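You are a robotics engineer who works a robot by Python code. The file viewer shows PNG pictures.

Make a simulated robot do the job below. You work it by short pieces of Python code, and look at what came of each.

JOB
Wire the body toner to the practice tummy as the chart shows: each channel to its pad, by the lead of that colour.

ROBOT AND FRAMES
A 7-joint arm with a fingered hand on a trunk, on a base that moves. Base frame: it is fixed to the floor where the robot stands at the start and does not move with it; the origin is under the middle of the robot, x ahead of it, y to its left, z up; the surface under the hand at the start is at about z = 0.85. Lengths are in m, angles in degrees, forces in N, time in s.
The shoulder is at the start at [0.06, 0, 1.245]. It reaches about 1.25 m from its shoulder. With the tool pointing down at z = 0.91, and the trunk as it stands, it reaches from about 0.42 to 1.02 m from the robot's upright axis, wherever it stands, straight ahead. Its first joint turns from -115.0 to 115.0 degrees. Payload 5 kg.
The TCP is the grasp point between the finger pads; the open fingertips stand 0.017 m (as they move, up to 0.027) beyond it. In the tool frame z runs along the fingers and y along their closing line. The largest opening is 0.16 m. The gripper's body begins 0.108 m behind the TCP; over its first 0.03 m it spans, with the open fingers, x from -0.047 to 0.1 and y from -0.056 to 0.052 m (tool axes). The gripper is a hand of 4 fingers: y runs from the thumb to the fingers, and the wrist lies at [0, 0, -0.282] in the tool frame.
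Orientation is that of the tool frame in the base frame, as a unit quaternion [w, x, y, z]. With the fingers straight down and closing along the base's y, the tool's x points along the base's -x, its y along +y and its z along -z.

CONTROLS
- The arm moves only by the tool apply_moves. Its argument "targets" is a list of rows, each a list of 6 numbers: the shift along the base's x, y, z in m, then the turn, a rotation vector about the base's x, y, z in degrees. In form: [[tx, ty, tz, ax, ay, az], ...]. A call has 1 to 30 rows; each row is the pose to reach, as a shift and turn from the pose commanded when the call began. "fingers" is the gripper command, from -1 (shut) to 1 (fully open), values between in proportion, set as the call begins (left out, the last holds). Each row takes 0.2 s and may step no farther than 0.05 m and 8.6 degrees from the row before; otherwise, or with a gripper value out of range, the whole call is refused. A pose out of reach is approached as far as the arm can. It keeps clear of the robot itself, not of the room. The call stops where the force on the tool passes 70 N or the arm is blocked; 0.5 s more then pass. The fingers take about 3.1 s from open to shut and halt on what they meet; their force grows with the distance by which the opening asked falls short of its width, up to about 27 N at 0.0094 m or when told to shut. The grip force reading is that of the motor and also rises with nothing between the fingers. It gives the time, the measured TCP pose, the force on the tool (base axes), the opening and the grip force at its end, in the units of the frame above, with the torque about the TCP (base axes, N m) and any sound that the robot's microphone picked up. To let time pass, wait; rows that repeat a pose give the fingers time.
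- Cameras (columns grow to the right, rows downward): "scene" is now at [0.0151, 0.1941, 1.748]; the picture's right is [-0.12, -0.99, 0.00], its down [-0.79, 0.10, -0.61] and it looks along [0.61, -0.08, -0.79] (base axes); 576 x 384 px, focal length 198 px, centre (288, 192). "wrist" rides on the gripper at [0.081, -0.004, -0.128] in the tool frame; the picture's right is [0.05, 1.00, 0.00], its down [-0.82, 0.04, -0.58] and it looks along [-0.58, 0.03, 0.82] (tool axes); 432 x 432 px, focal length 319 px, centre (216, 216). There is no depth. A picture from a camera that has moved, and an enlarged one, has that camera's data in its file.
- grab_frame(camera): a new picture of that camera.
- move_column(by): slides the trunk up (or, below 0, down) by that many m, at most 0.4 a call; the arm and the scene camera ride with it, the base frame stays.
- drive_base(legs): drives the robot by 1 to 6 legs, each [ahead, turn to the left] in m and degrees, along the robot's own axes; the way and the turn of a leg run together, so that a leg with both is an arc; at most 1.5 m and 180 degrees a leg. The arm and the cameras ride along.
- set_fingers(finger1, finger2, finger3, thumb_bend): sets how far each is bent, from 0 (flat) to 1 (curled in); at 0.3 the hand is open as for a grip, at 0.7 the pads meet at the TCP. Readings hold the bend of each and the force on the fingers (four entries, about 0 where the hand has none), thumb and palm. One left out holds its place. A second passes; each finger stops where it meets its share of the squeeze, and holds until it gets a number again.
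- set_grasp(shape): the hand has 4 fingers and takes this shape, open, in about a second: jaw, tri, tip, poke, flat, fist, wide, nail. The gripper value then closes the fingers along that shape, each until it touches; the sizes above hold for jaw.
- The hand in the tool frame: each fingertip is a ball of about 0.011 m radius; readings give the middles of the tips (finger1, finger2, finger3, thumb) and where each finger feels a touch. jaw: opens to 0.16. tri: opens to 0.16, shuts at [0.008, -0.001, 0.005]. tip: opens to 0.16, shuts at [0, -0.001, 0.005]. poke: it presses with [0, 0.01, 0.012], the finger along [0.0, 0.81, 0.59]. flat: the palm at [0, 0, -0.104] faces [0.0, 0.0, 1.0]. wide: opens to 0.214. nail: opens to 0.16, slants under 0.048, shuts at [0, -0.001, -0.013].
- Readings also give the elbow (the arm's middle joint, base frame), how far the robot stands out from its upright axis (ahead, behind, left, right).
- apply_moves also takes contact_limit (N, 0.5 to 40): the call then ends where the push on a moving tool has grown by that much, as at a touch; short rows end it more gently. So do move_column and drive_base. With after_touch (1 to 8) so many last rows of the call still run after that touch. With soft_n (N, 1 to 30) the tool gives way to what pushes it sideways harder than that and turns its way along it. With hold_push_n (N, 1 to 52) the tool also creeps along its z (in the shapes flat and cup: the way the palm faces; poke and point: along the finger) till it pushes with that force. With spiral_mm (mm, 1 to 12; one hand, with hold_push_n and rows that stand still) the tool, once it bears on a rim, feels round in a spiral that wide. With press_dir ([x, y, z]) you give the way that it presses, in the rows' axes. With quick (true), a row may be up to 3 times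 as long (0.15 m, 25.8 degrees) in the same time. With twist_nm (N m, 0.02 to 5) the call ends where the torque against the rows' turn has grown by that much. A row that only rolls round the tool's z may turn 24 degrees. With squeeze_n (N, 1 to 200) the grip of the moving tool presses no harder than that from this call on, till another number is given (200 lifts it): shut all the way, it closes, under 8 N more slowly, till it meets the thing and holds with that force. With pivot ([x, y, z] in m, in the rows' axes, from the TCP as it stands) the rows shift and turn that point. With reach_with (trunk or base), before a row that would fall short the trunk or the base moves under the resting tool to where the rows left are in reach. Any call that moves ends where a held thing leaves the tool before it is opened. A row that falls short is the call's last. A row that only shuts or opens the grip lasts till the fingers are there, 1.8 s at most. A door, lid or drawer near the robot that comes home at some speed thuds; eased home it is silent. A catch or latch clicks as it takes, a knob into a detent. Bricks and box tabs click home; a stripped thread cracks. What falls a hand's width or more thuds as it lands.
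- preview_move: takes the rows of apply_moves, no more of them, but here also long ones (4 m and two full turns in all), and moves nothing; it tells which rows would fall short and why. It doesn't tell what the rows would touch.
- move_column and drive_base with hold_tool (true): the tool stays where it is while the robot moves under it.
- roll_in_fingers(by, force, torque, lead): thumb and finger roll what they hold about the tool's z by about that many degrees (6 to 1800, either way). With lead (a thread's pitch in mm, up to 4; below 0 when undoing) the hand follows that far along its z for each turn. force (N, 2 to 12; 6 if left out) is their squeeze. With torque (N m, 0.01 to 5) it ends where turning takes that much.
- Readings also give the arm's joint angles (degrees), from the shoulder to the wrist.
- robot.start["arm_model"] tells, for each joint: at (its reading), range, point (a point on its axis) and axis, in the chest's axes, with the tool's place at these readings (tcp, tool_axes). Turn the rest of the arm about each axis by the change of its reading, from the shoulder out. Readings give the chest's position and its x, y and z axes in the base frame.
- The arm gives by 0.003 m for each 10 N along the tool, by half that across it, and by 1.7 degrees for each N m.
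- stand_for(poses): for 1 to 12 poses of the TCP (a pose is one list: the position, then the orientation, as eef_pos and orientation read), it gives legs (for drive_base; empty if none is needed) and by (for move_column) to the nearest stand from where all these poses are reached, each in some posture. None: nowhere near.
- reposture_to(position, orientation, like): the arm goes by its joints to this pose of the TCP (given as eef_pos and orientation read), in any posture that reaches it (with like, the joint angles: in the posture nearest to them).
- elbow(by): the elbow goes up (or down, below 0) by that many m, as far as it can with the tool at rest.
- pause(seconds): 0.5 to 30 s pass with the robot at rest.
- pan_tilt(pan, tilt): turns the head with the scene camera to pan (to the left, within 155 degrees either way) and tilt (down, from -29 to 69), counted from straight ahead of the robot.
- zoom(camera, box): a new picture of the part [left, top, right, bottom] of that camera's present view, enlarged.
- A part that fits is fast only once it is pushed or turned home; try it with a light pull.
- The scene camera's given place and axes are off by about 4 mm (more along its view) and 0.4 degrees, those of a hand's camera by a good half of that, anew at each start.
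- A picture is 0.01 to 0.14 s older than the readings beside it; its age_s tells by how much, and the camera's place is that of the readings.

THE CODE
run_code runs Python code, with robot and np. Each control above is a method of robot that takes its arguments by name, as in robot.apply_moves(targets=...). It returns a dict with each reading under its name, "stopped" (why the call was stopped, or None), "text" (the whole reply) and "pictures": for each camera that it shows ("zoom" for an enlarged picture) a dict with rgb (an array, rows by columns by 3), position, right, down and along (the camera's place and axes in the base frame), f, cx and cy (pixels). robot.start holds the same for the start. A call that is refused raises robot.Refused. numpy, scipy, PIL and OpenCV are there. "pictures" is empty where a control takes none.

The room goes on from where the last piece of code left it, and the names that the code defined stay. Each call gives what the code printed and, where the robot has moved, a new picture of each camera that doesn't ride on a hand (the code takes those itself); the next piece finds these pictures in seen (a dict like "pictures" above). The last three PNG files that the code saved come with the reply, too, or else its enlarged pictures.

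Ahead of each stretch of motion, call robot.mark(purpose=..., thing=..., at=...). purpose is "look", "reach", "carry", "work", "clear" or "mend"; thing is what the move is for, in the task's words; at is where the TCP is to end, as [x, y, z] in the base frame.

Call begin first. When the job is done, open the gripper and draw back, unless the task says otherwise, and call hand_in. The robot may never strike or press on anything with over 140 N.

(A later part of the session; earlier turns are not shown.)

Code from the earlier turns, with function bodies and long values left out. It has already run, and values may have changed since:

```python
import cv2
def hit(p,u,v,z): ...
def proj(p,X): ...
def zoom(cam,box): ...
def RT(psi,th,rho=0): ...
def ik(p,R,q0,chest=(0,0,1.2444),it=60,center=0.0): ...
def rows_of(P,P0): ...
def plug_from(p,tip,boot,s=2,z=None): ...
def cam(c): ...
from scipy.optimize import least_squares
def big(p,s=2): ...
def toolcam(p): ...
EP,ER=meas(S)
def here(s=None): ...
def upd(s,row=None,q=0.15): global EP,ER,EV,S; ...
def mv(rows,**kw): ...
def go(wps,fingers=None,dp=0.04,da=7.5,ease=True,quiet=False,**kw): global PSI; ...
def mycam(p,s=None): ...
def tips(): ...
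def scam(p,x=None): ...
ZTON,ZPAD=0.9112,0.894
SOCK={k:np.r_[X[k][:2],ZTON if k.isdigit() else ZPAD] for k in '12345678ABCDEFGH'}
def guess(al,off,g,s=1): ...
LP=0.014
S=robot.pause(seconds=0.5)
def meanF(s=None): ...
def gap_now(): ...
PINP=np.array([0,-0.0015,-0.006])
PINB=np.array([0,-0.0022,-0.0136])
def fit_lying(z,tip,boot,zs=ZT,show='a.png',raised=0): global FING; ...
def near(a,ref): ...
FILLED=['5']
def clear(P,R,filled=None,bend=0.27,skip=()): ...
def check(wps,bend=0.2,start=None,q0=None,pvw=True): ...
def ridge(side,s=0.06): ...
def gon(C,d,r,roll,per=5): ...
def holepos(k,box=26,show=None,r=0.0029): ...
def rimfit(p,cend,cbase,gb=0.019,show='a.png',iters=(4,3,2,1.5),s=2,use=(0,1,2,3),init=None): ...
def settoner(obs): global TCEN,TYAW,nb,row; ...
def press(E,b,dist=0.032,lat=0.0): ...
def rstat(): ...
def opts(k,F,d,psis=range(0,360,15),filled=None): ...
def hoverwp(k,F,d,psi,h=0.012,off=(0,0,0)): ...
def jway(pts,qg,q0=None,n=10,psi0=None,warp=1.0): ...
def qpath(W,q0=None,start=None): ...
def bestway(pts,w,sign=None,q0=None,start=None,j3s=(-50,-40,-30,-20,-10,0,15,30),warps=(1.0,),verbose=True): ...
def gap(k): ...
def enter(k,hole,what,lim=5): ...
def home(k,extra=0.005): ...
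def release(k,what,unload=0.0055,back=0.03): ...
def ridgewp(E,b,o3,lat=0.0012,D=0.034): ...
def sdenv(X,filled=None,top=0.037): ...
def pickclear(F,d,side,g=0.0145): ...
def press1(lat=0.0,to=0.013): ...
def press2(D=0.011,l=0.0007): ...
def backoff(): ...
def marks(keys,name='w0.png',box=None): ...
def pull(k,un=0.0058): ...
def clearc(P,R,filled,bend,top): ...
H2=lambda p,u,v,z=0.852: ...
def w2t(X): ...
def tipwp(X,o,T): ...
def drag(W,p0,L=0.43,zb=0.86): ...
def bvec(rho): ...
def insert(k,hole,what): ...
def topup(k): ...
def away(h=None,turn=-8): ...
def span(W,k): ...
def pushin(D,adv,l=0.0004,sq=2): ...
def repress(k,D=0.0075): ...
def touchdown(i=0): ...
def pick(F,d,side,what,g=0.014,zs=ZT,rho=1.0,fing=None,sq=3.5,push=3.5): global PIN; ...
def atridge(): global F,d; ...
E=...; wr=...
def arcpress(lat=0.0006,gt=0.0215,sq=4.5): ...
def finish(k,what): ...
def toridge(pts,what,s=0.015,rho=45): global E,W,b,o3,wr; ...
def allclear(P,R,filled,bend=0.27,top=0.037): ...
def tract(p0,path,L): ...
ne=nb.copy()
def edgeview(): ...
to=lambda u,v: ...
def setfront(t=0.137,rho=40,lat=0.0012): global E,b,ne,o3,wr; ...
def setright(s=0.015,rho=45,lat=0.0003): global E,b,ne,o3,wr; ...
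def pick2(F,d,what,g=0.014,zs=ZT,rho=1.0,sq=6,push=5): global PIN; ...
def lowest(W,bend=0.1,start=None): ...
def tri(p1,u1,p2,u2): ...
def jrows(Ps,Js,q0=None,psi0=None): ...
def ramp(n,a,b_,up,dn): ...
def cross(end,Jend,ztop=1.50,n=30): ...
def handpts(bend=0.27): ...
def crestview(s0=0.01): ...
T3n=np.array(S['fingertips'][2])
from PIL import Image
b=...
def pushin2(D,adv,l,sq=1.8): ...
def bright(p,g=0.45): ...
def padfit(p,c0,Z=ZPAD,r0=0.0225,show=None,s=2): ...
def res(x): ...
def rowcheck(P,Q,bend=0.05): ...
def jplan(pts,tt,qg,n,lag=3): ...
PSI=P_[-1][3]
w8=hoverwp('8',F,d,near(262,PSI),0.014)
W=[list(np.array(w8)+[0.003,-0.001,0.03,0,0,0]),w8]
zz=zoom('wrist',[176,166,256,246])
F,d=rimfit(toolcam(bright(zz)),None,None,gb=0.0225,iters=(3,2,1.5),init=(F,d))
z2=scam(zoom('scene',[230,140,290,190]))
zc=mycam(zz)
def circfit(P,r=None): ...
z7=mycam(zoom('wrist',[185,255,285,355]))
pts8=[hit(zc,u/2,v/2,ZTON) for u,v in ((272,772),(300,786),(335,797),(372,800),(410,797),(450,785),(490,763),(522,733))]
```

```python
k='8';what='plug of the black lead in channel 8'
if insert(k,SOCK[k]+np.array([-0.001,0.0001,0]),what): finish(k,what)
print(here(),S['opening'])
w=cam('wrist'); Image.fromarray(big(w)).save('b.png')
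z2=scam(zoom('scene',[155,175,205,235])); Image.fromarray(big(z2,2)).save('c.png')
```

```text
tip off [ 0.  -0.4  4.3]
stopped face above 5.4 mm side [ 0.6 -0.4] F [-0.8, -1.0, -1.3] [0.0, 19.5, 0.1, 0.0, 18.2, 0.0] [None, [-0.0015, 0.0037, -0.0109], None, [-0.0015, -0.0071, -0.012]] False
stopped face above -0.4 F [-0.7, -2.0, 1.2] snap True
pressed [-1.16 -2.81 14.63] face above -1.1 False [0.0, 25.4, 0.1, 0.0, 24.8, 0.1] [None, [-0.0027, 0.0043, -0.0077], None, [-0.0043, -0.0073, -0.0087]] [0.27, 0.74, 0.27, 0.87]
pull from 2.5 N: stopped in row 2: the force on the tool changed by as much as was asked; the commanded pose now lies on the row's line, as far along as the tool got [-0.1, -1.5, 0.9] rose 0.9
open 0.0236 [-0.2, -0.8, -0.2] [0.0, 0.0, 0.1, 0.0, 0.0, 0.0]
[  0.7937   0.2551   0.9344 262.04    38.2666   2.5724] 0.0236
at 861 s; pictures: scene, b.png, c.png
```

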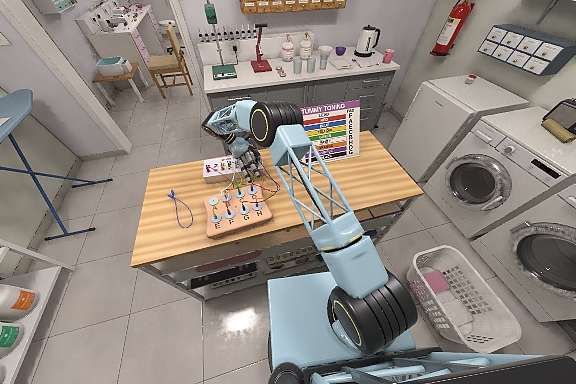

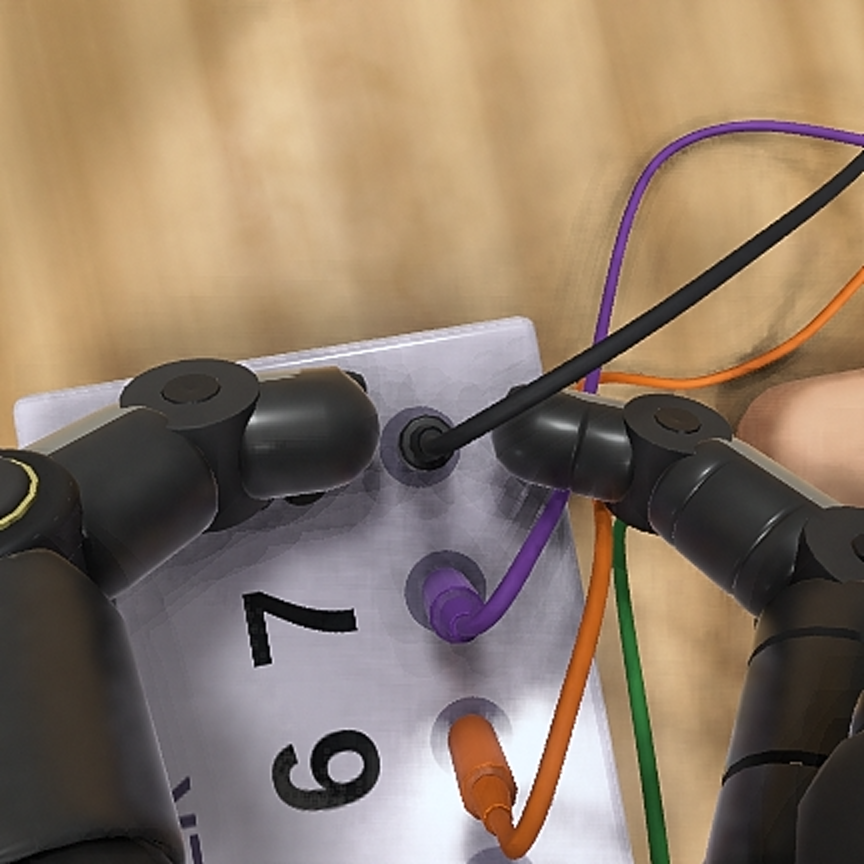

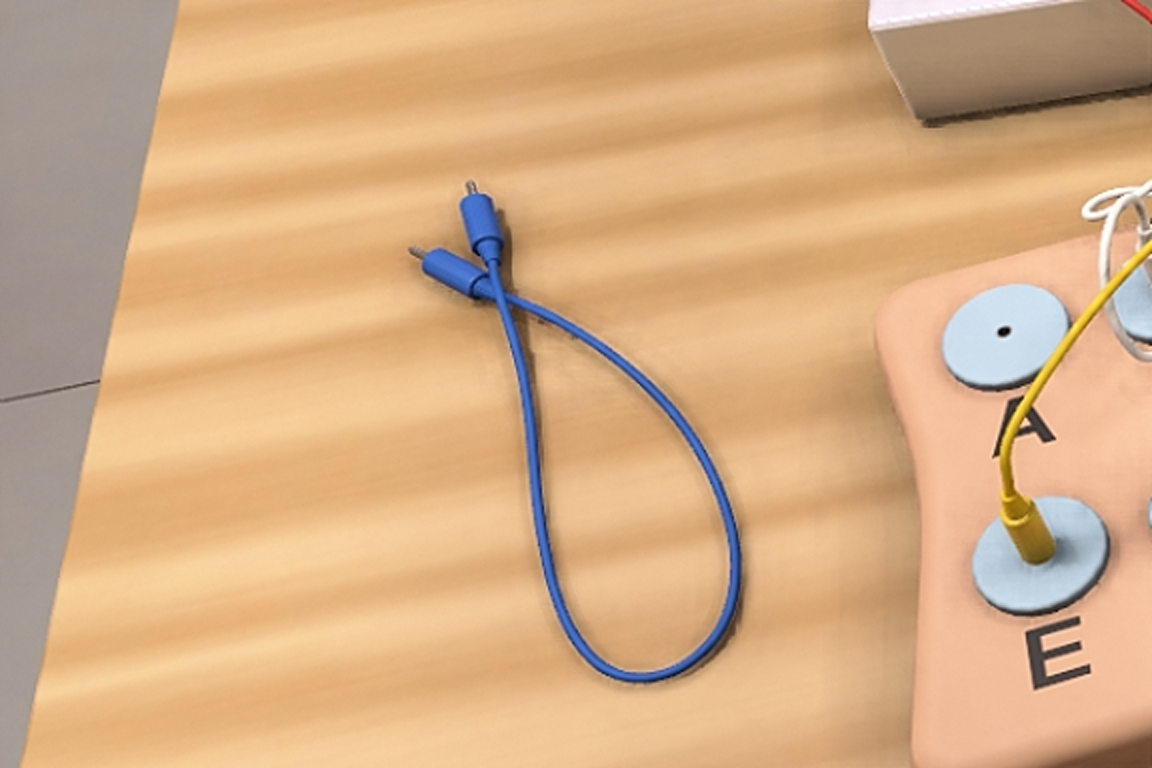

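```python
print(FILLED)
z3=scam(zoom('scene',[162,183,184,203])); Image.fromarray(big(z3,2)).save('c.png')
B1=plug_from(z2,(471,182),(493,263));B2=plug_from(z2,(408,249),(503,295));print(B1,B2)
print([hit(z2,u/2,v/2,0.852).round(3)[:2] for u,v in ((520,360),(535,480),(565,620),(640,678),(735,580),(690,430),(580,330))])
```

```text
['5', 'B', 'F', '1', 'E', '3', '4', 'C', 'D', '7', 'H', '6', 'G', '8']
(array([0.7131, 0.702 , 0.856 ]), np.float64(22.486007723094115), np.float64(0.0472510002293279)) (array([0.6846, 0.7117, 0.856 ]), np.float64(56.2868737742052), np.float64(0.05089623836258064))
[array([0.635, 0.67 ]), array([0.578, 0.653]), array([0.516, 0.63 ]), array([0.488, 0.599]), array([0.525, 0.572]), array([0.593, 0.6  ]), array([0.646, 0.65 ])]
at 861 s; pictures: c.png
```

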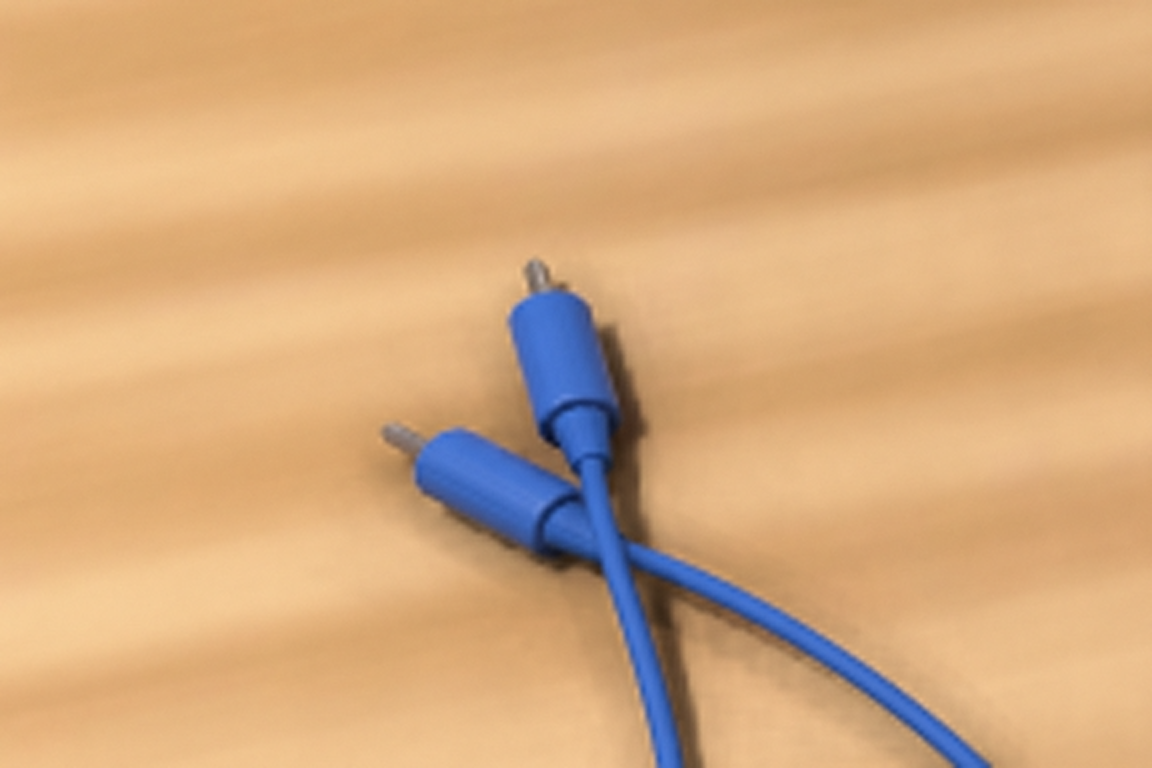

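```python
PIN=PINP;h=here();o=[105,18,-8]
wt=tipwp([0.705,0.717,0.886],o,T3n);print(np.round(wt,3))
p1=h[:3]-ER[:,2]*0.03;p2=p1+[0,0.008,0.04]
st=list(p2)+list(h[3:]);R=RT(*st[3:]);q0,_=ik(np.array(st[:3])-R@PIN,R,np.array(S['joint angles']),S['chest position'])
W=[list(p1)+list(h[3:]),st]+bestway([[0.775,0.34,1.07],[0.70,0.52,1.08],[0.61,0.68,1.01]],wt,1,q0=q0,start=st,warps=(0.85,1.0))
print(check(W,bend=0.02));lowest(W,0.02)
```

```text
[  0.578   0.714   0.905 105.     18.     -8.   ]
cost 323 aim [-63  62 -30  63  51  66   9] warp 1.0 ends [-42  59  13  63  10  55  29] rows 23 max dq 8 psi 105
cost 323 aim [-71  68 -50  63  69  75   4] warp 0.85 ends [-42  59  12  63  11  55  29] rows 22 max dq 8 psi 105
cost 323 aim [-67  65 -40  63  60  70   6] warp 1.0 ends [-42  59  13  63  10  55  29] rows 23 max dq 8 psi 105
clear min (0.0134, 'f2/plug7') at row 1 of 25 end (0.0255, 'f3/table') | q end [-42  59  13  63  10  55  29] max dq 8.0 ik err 0.0000 elbow [0.39 0.31 1.36]
[  0.578   0.714   0.905 105.     18.     -8.   ] 25 rows: every row is in reach
True
f3(0.68,0.32,0.943) th(0.82,0.27,0.954)
f3(0.68,0.35,1.003) f2(0.78,0.30,1.021)
f3(0.68,0.40,1.023) f2(0.77,0.33,1.050)
f3(0.69,0.46,1.037) f2(0.74,0.39,1.065)
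f3(0.70,0.53,1.045) f2(0.74,0.43,1.069)
f3(0.70,0.59,1.056) f2(0.72,0.49,1.073)
f3(0.71,0.65,1.066) f2(0.70,0.54,1.075)
f3(0.71,0.70,1.066) th(0.67,0.55,1.067)
f3(0.71,0.73,1.049) th(0.64,0.61,1.046)
f3(0.71,0.75,1.021) th(0.61,0.65,1.021)
f3(0.71,0.75,0.984) th(0.59,0.67,0.990)
f3(0.71,0.74,0.936) f2(0.61,0.71,0.950)
f3(0.70,0.72,0.875) f2(0.60,0.72,0.898)
f3(0.70,0.72,0.875) f2(0.60,0.72,0.898)
at 861 s; pictures: scene
```

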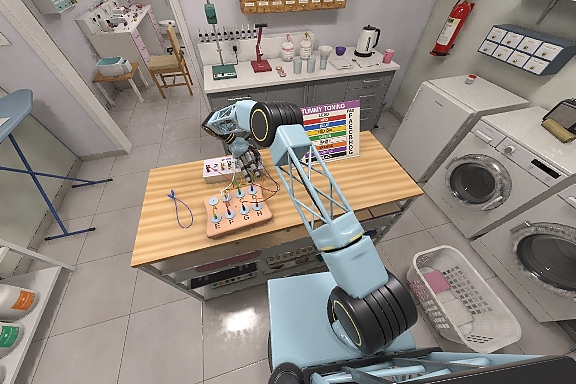

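```python
z2=scam(zoom('scene',[225,150,285,200])); Image.fromarray(big(z2,2)).save('c.png')
```

```text
at 861 s; pictures: c.png
```

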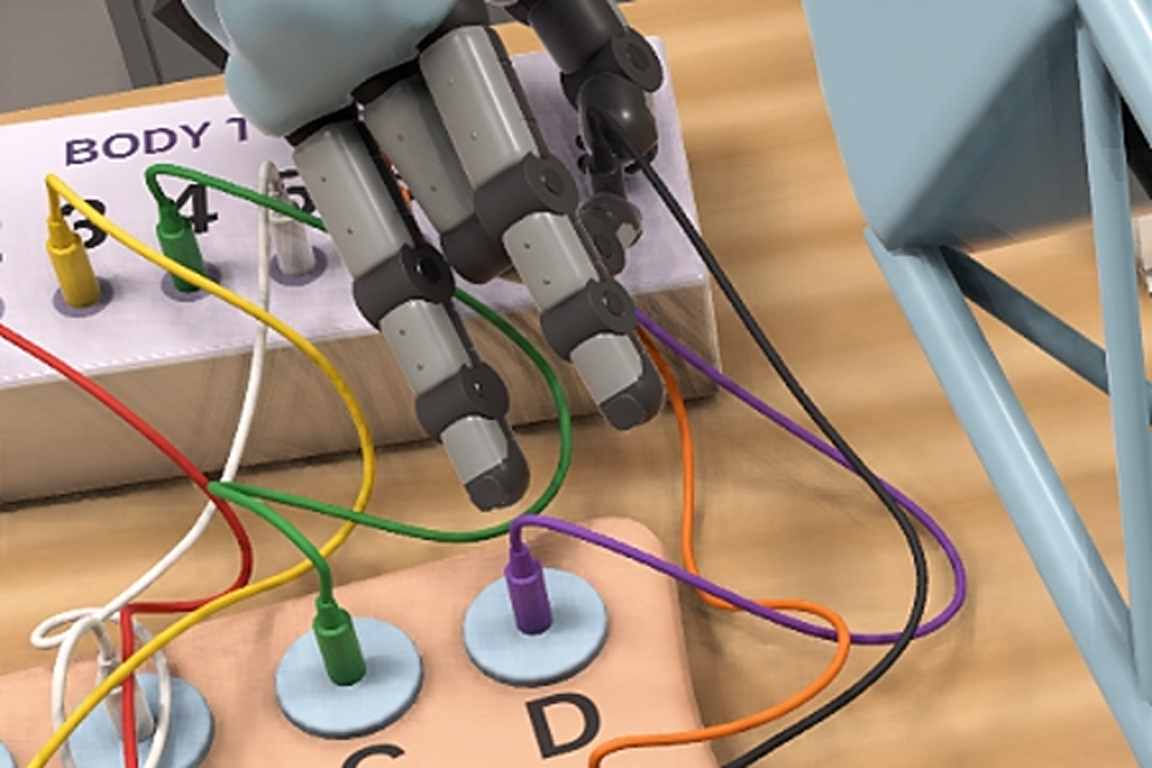

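```python
robot.mark(purpose='reach',thing='upper plug of the blue lead (to slide it clear of the other)',at=[float(v) for v in wt[:3]])
go(W)
print(tips()[2])
z3=scam(zoom('scene',[155,175,195,210]));im=big(z3,2)
for X in ([0.705,0.717,0.856],tips()[2]):
    u_=proj(z3,np.array(X))*2;cv2.drawMarker(im,(int(u_[0]),int(u_[1])),(0,255,0),0,10)
Image.fromarray(im).save('c.png')
pw=mycam(cam('wrist')); Image.fromarray(big(pw)).save('b.png')
z2=scam(zoom('scene',[195,140,305,240])); Image.fromarray(big(z2,2)).save('a.png')
```

```text
t=867.0 pinch [0.5786 0.7143 0.9051] ang [104.7  18.4  -7.9] F [-0.2, 0.0, 0.1] open 0.0231 grip 0.2 q [-42  59  12  64  12  55  28] stopped: None
[0.7067 0.7148 0.8857]
at 867 s; pictures: scene, c.png, b.png, a.png
```

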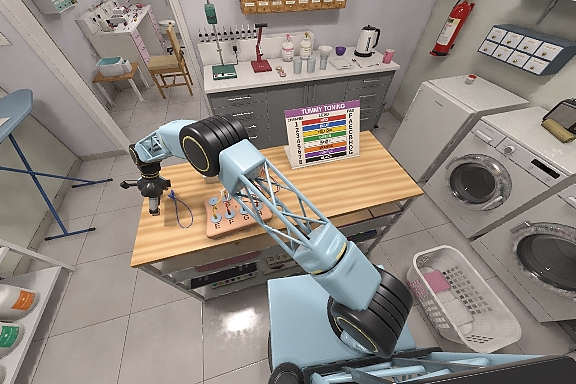

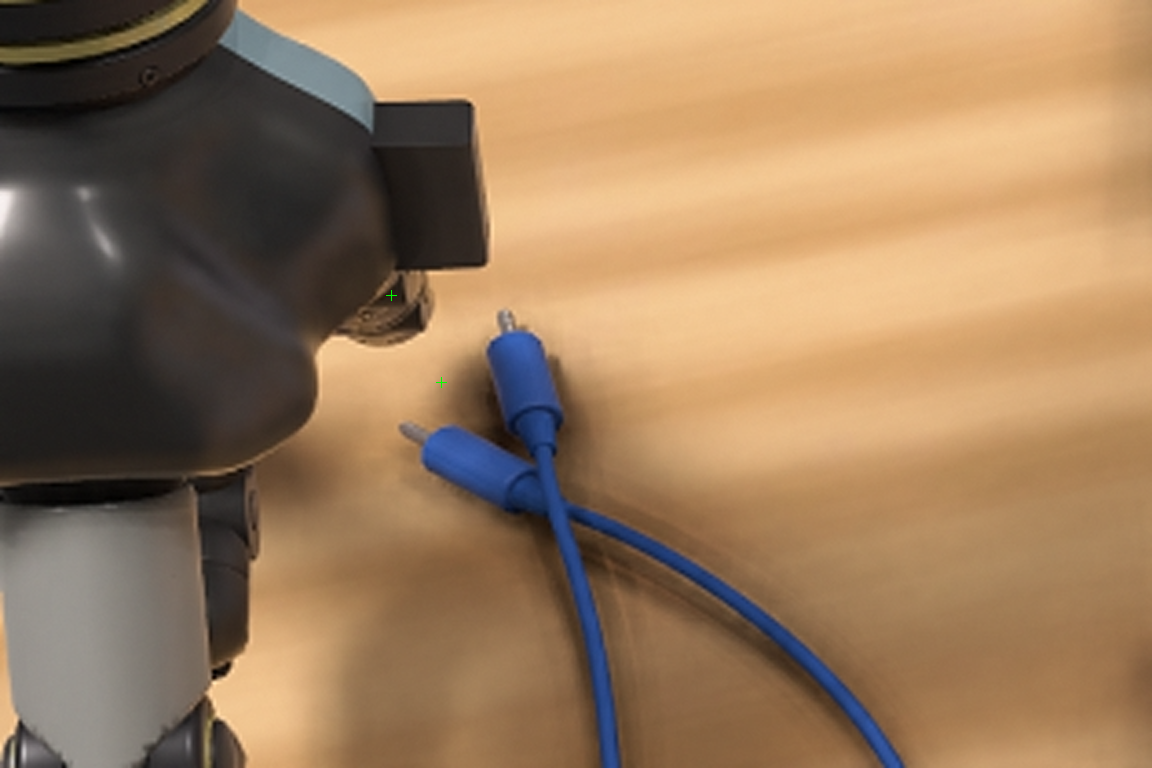

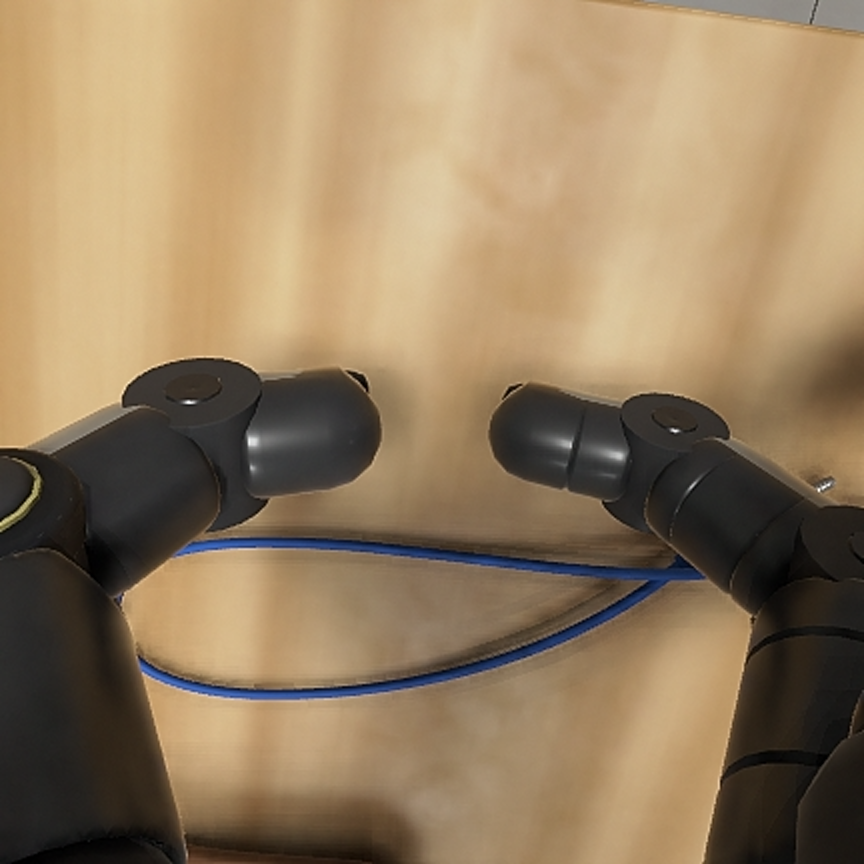

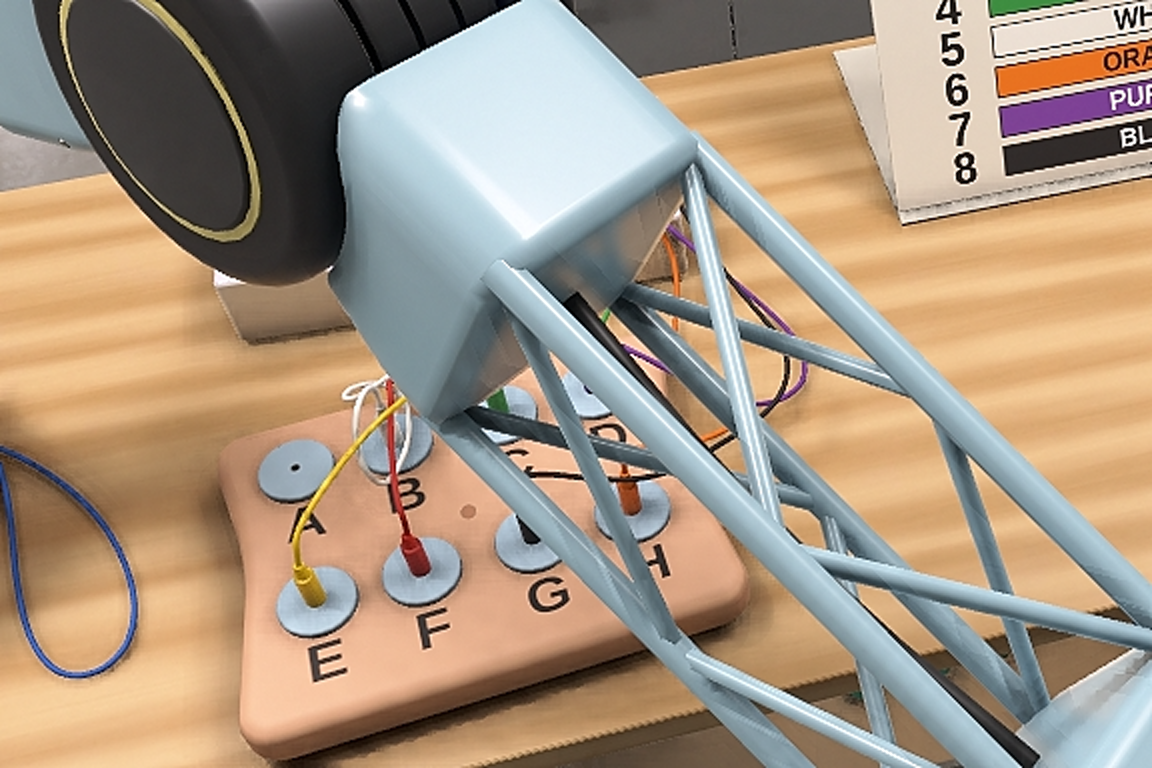

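```python
T3n=np.array(S['fingertips'][2]);print(T3n)
robot.mark(purpose='work',thing='upper plug of the blue lead (slide it clear of the other)',at=[0.575,0.646,0.882])
W=[tipwp(X,o,T3n) for X in ([0.7045,0.7165,0.872],[0.7040,0.7150,0.8642],[0.7025,0.700,0.8632],[0.701,0.675,0.8632],[0.700,0.647,0.8632])]
print(check(W,bend=0.02))
go(W,dp=0.01,contact_limit=6)
print(tips()[2],S['finger forces'],S.get('touch'))
z3=scam(zoom('scene',[155,175,215,225])); Image.fromarray(big(z3,2)).save('a.png')
pw=mycam(cam('wrist')); Image.fromarray(big(pw)).save('b.png')
```

```text
[-0.0311  0.124  -0.0141]
clear min (0.0034, 'f3/table') at row 2 of 3 end (0.0034, 'f3/table') | q end [-38  55  13  76  12  48  23] max dq 6.0 ik err 0.0000 elbow [0.4  0.27 1.4 ]
[  0.572   0.646   0.883 105.     18.     -8.   ] 3 rows: every row is in reach
True
t=871.1 pinch [0.5713 0.6459 0.882 ] ang [105.2  18.1  -8. ] F [0.7, 0.5, -0.1] open 0.0231 grip 0.0 q [-37  55  13  76  12  48  23] stopped: None
[0.6994 0.6475 0.8627] [0.0, 0.0, 0.1, 0.0, 0.1, 0.1] None
at 871 s; pictures: scene, a.png, b.png
```

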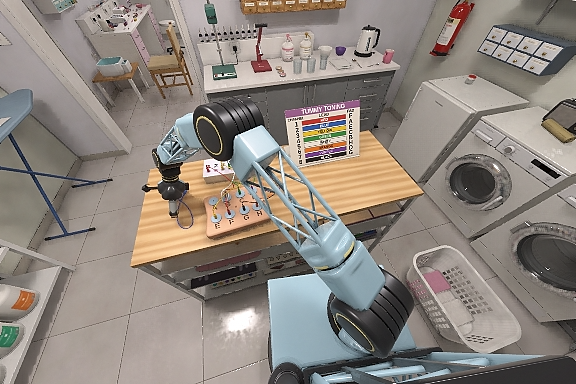

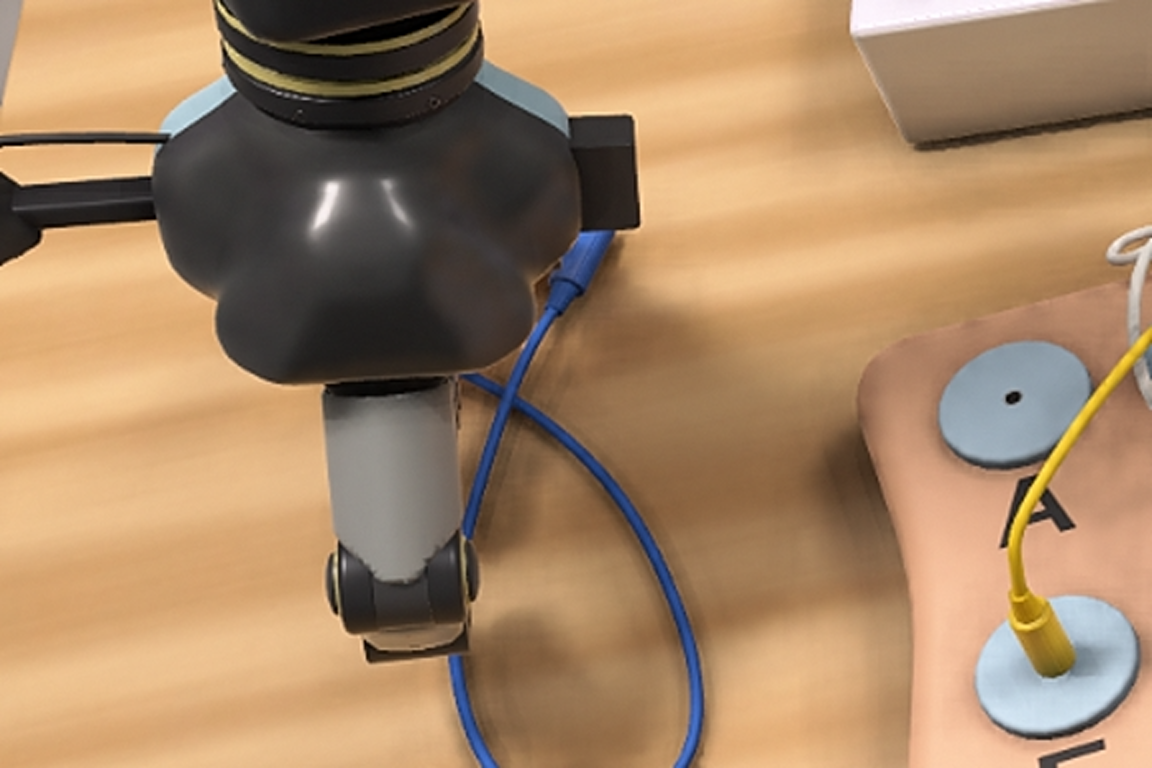

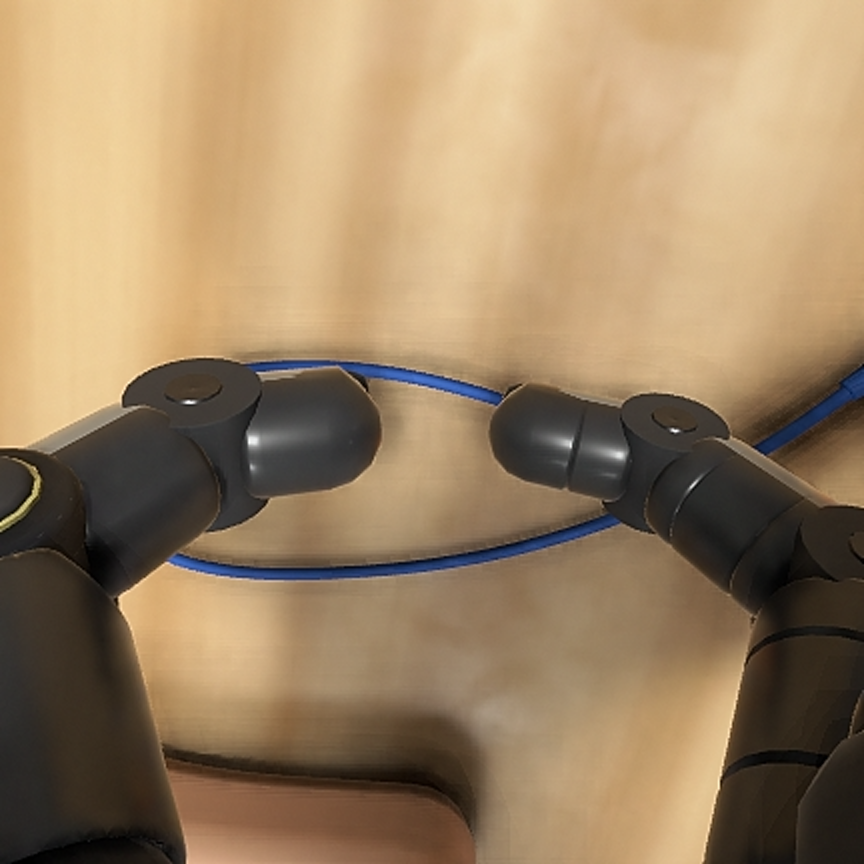

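```python
a1=hit(z3,556/2,308/2,0.856);a2=hit(z3,598/2,236/2,0.856);print(a1,a2)
dd=(a2-a1)/np.linalg.norm(a2-a1);Fl=a1+dd*0.036;phl=np.degrees(np.arctan2(dd[1],dd[0]));print(Fl,phl,pickclear(Fl,dd,-1))
G=Fl-dd*0.014
for ps in (phl+180,phl+172):
    R=RT(ps,0,1);P=np.array([G[0],G[1],0.855])-R@PINP
    print(ps,[np.round(P+R@np.array(t),3) for t in S['fingertips']]);print(robot.preview_move(targets=[[float(v) for v in rows_of(np.array([[G[0],G[1],0.855,ps,0,1]]),here())[0]]])['text'][:60])
print('B2 boot',hit(pw,858/2,382/2,0.855))
```

```text
[0.6776 0.6386 0.856 ] [0.7071 0.6305 0.856 ]
[0.7124 0.6291 0.856 ] -15.315036218606467 [(0.0509, 'th/toner'), (0.0509, 'th/toner')]
164.68496378139352 [array([0.703, 0.762, 0.867]), array([0.705, 0.656, 0.86 ]), array([0.762, 0.745, 0.865]), array([0.693, 0.611, 0.862])]
every row is in reach
fingertips at the last pose, as now be
156.68496378139352 [array([0.721, 0.76 , 0.867]), array([0.708, 0.654, 0.86 ]), array([0.777, 0.736, 0.865]), array([0.69 , 0.612, 0.862])]
every row is in reach
fingertips at the last pose, as now be
B2 boot [0.6658 0.6815 0.855 ]
at 871 s; pictures: scene
```

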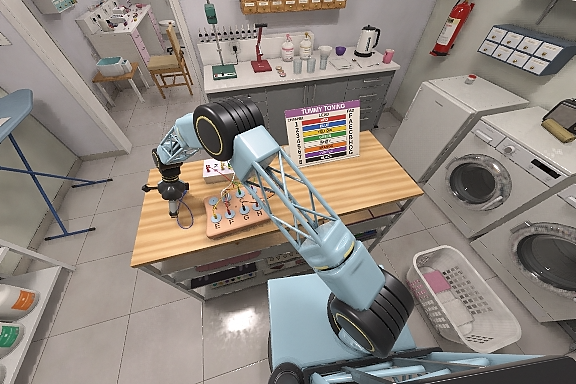

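```python
PIN=PINP
W=[[0.576,0.647,0.90,107,16,-6],[0.635,0.640,0.912,135,8,-2],[G[0],G[1],0.895,near(165,PSI),0,1]]
print(check(W,bend=0.02))
robot.mark(purpose='reach',thing='plug of the blue lead',at=[float(G[0]),float(G[1]),0.895])
go(W,dp=0.03)
z=mycam(zoom('wrist',[136,96,296,256])); Image.fromarray(big(z,2)).save('a.png')
pw=mycam(cam('wrist')); Image.fromarray(big(pw)).save('b.png')
```

```text
clear min (0.0325, 'f3/table') at row 1 of 9 end (0.045, 'f1/table') | q end [-39  64  14  53 -13  64 -24] max dq 6.0 ik err 0.0000 elbow [0.42 0.3  1.33]
[  0.699   0.633   0.895 165.      0.      1.   ] 9 rows: every row is in reach
True
t=873.8 pinch [0.6989 0.633  0.8944] ang [164.9  -0.2   0.9] F [-0.2, -0.2, -0.8] open 0.0231 grip 0.0 q [-39  64  14  53 -13  64 -24] stopped: None
at 874 s; pictures: scene, a.png, b.png
```

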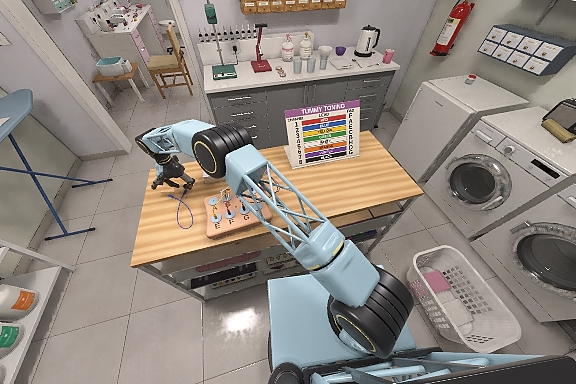

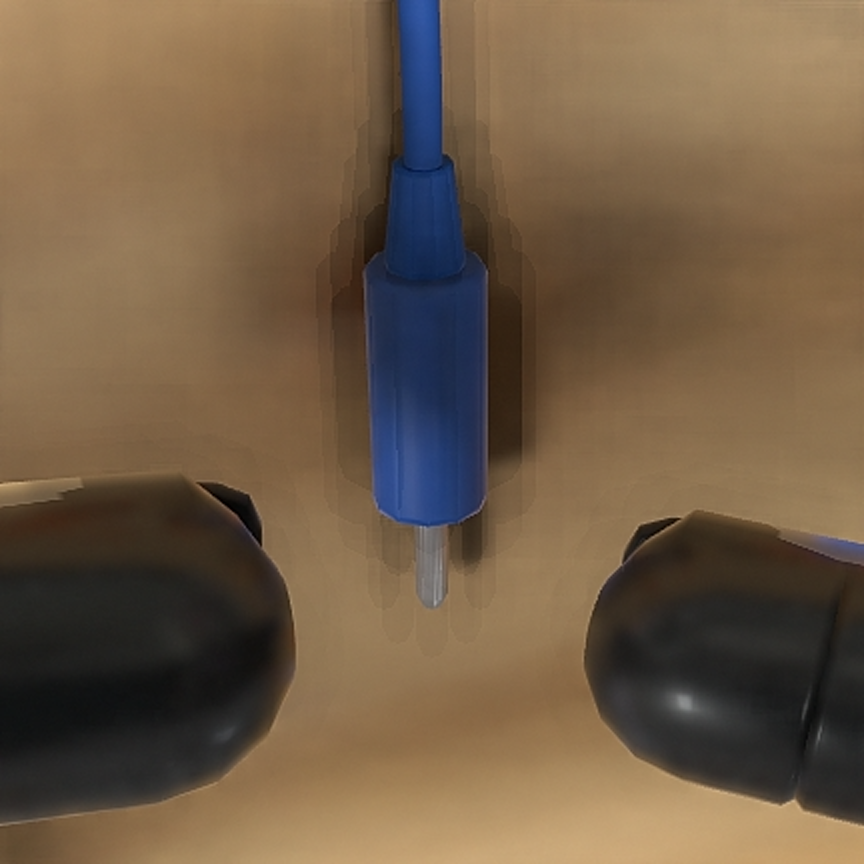

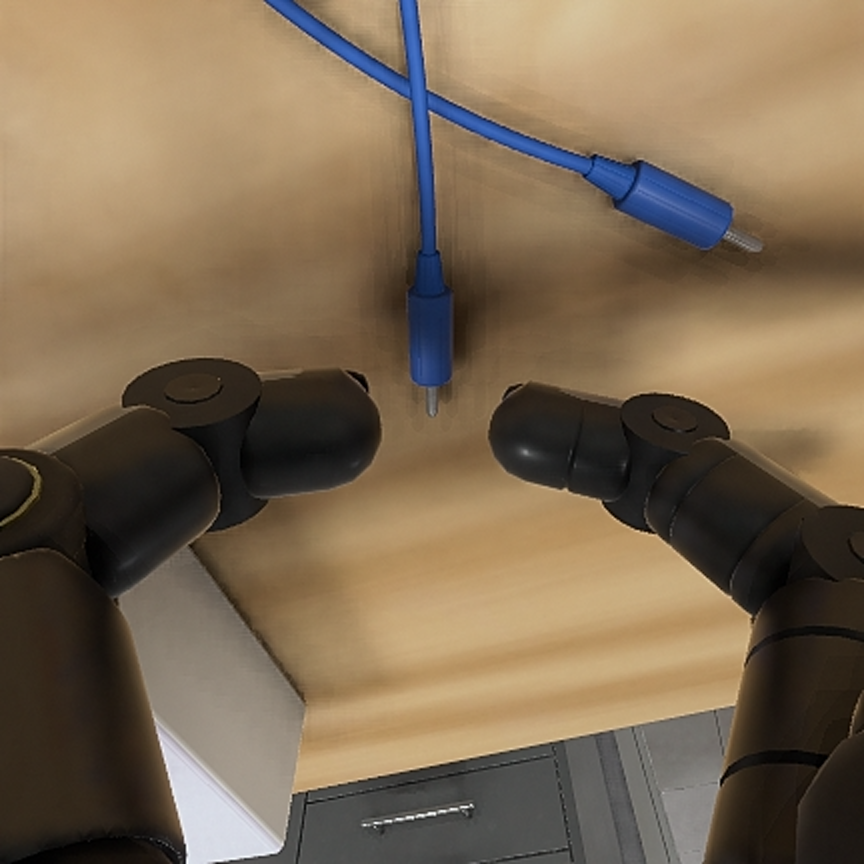

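```python
Fp,dp_,ph=fit_lying(z,(431,607),(423,163));print(pickclear(Fp,dp_,-1))
setfront(0.142,50,-0.0003)
G=Fp-dp_*0.014
PIN=PINB; st=[G[0],G[1],0.887,near(ph+180,PSI),0,1]; R=RT(*st[3:]); q0,_=ik(np.array(st[:3])-R@PIN,R,np.array(S['joint angles']),S['chest position'])
W=bestway([[0.69,0.61,0.94],[0.69,0.555,0.962]],wr,1,q0=q0,start=st,warps=(0.85,1.0))
okw=check(W,bend=0.1,start=st,q0=q0,pvw=False); print(okw); lowest(W,0.1,st)
PIN=PINP
```

```text
picked [0.7114 0.631  0.856 ] 348.8 L 0.0497 fit [0.7098 0.6314 0.8586] 349.0 slope -2.6 e 0.19 n 220
[(0.0498, 'th/toner'), (0.0498, 'th/toner')]
cost 323 aim [-55  72   0  52 -60  94  95] warp 0.85 ends [-69  76 -34  52 -30  84  84] rows 17 max dq 7 psi 95
cost 323 aim [-59  73 -10  52 -52  91  93] warp 0.85 ends [-69  76 -34  52 -30  84  84] rows 17 max dq 7 psi 95
cost 323 aim [-63  74 -20  52 -43  88  90] warp 0.85 ends [-69  76 -35  52 -30  84  84] rows 17 max dq 7 psi 95
clear min (0.0242, 'th/tummy') at row 17 of 17 end (0.0242, 'th/tummy') | q end [-69  76 -34  52 -30  84  84] max dq 7.0 ik err 0.0000 elbow [0.26 0.45 1.23]
True
f1(0.70,0.75,0.875) f2(0.70,0.65,0.884)
f1(0.72,0.74,0.885) f2(0.70,0.64,0.901)
f1(0.75,0.72,0.898) f2(0.70,0.63,0.918)
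f1(0.77,0.69,0.914) f2(0.70,0.62,0.932)
f1(0.78,0.66,0.934) th(0.67,0.58,0.940)
f1(0.80,0.62,0.956) th(0.65,0.56,0.943)
f1(0.80,0.59,0.976) th(0.65,0.54,0.935)
f1(0.80,0.56,0.989) th(0.66,0.53,0.918)
f1(0.70,0.62,0.972) th(0.65,0.55,0.889)
f1(0.70,0.62,0.972) th(0.65,0.55,0.889)
at 874 s; pictures: a.png
```

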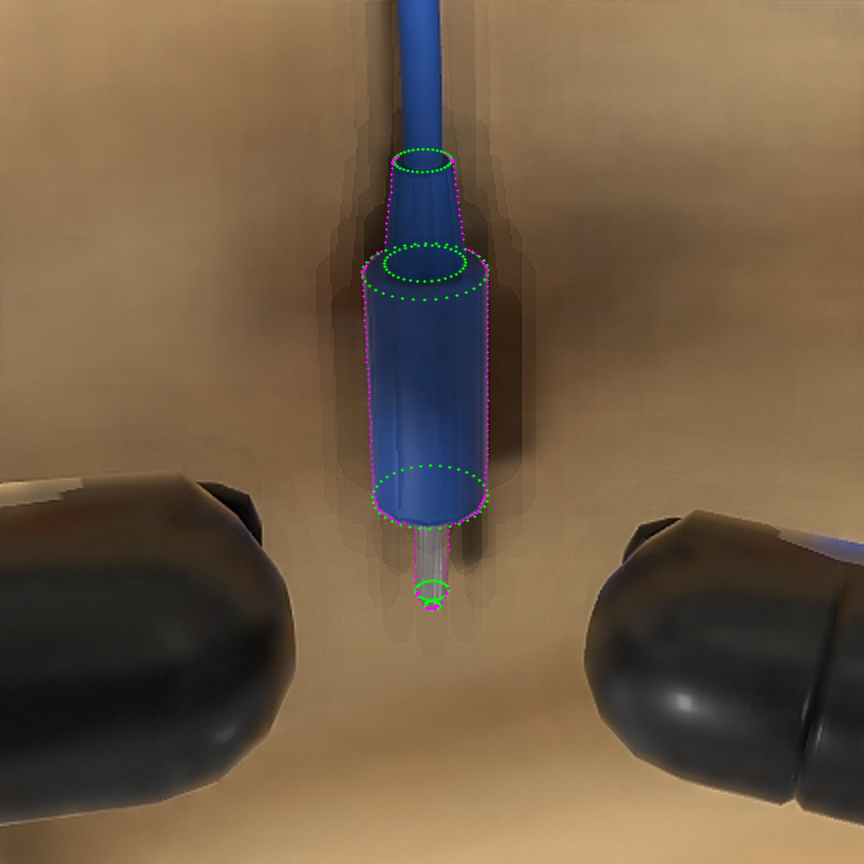

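```python
ok=pick2(Fp,dp_,'plug of the blue lead'); print(ok)
if ok:
    robot.mark(purpose='carry',thing='plug of the blue lead (to seat it in the pinch on the toner edge)',at=[float(v) for v in wr[:3]])
    go(W,dp=0.03)
    print(S['opening'],S['finger forces'],S.get('touch'))
    F,d=guess(3,0.007,0.014,-1); atridge()
else:
    z=zoom('wrist',[136,96,296,256]); Image.fromarray(big(z,2)).save('a.png')
```

```text
down [0.6959 0.6339 0.8548] [0.1, 0.0, 0.1, 0.0, 1.6, 0.0] [None, None, None, [-0.0002, -0.024, -0.0012]] True
shut 0.0046 [3.5, 4.7, 3.1, 0.1, 4.8, 0.0] [[0.0296, 0.111, 0.0031], [-0.0007, 0.0031, -0.0093], [-0.0294, 0.112, 0.004], [-0.0002, -0.0062, -0.0098]]
0.0046 [0.1, 4.6, 0.1, 0.0, 4.7, 0.0] [None, [-0.0005, 0.0028, -0.0092], None, [0.0002, -0.0068, -0.0101]]
True
t=884.8 pinch [0.7097 0.5177 0.9316] ang [ 94.7 -54.8  49.6] F [-0.2, -0.5, 0.1] open 0.0046 grip 6.0 q [-69  76 -34  53 -29  83  84] stopped: None
   > touch: [-, [0.0003, 0.0029, -0.0091], -, [-0.0006, -0.0072, -0.0091]]
0.0046 [0.1, 4.5, 0.1, 0.1, 4.6, 0.0] [None, [0.0003, 0.0029, -0.0091], None, [-0.0006, -0.0072, -0.0091]]
face [-0.0145 -0.0024 -0.0072] alpha 1.5 skew 0.9 tip [-0.0285 -0.0022 -0.0069] err 0.25 n 154 axis z at x=0: -0.0076
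   ball line: 14.6 mm behind the face, off axis 6.0 mm
lateral -0.0021
boot end b 0.0132 y -0.0029 s -0.0065
rim b 0.0213 y -0.0027 s -0.0006
at 885 s; pictures: scene, a.png, w0.png
```

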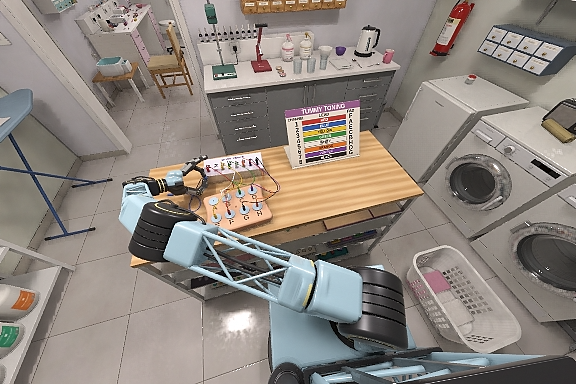

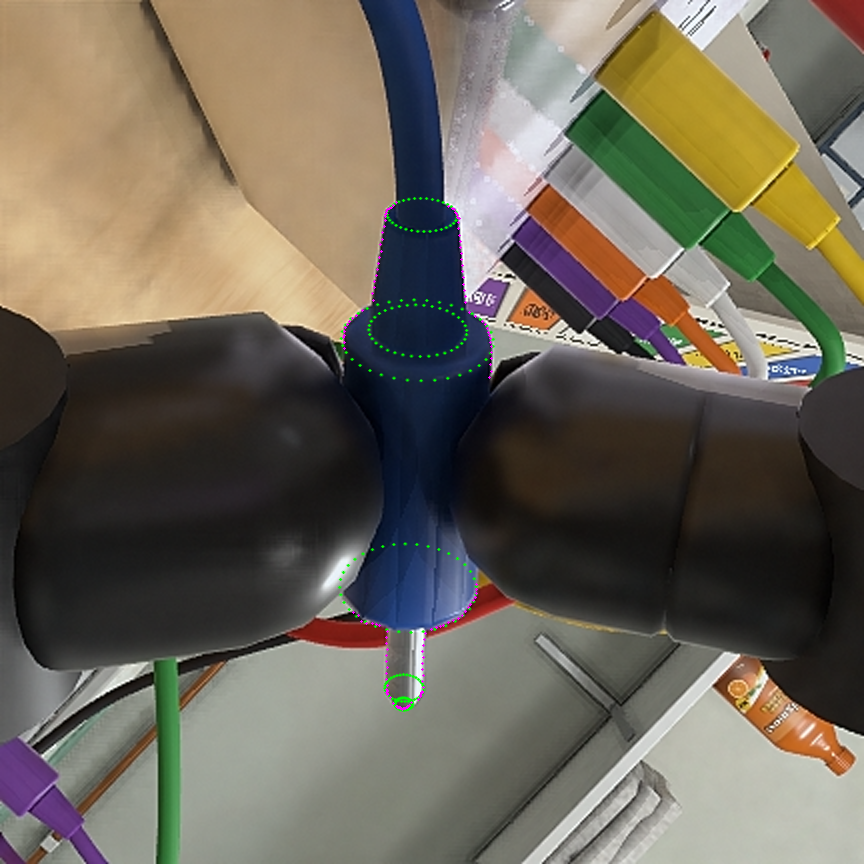

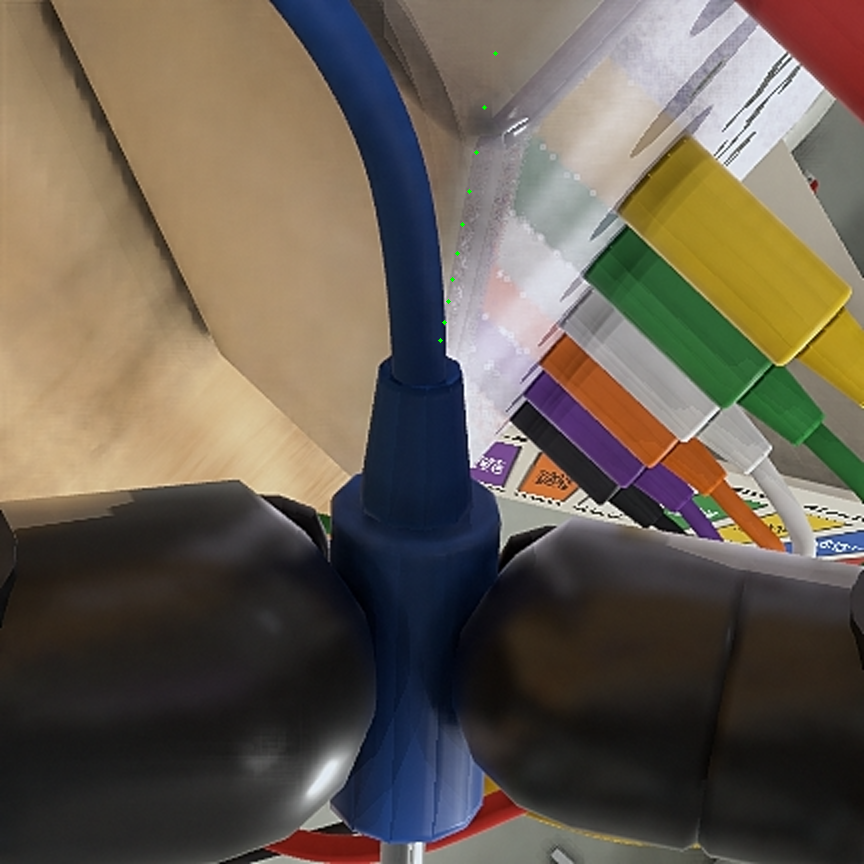

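```python
import dis,io
_mv,_upd,_rs=mv,upd,rstat
def dry(**kw):
    global mv,upd,rstat
    out=[]
    mv=lambda rows,**k:out.append((np.array(rows),k));upd=lambda *a,**k:None;rstat=lambda:None
    try: arcpress(**kw)
    finally: mv,upd,rstat=_mv,_upd,_rs
    r=out[0][0][:,:3];print(out[0][1]);print((np.c_[r@b,r@ER[:,1],r@ne]*1000).round(1).T)
    return r
r1=dry(lat=0.0008,pre=0.0);r2=dry(lat=0.0008,pre=0.0012)
```

```text
angle 53 g without slip 18.1 descend 11.6..24.0 advance 9.3 side 3.5
{'fingers': -1, 'squeeze_n': 4.5}
[[ -5.3  -9.3 -11.7 -13.6 -16.  -18.6 -21.4 -24.  -26.  -26. ]
 [  3.6   3.6   3.6   3.6   3.7   3.7   3.7   3.7   3.7   3.7]
 [  0.    0.    0.    2.4   4.5   6.1   7.6   9.3   9.3   9.3]]
angle 53 g without slip 18.1 descend 11.6..24.0 advance 9.3 side 3.5
{'fingers': -1, 'squeeze_n': 4.5}
[[ -5.3  -9.3 -11.7 -13.6 -16.  -18.6 -21.4 -24.  -26.  -26. ]
 [  3.6   3.6   3.6   3.6   3.7   3.7   3.7   3.7   3.7   3.7]
 [  1.2   1.2   1.2   3.6   5.7   7.3   8.8  10.5  10.5  10.5]]
at 885 s; pictures: none, as the robot has not moved
```

```python
def arc2(r,side,comp=0.0006):
    y=ER[:,1].copy();n=len(r);ex=np.r_[np.zeros(n-4),0.3,0.7,1,1]*comp
    rows=[list(b*(v@b)+ne*(v@ne)+y*(side+e_)) for v,e_ in zip(r,ex)]
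    mv(rows+[rows[-1]],fingers=-1,squeeze_n=4.5);upd(S);rstat()
robot.mark(purpose='work',thing='plug of the blue lead (seat it in the pinch on the toner edge)',at=[float(v) for v in E+b*0.007])
arc2(r2,0.0033)
zz=crestview(0.0)
```

```text
force b 12.8 y -2.5 lateral 0.0019 from E 0.0120 [None, [0.0014, 0.0028, -0.0083], None, [0.0027, -0.0082, -0.0125]] 0.005 [0.1, 6.1, 0.1, 0.1, 10.3, 0.0]
at 887 s; pictures: scene, b.png
```

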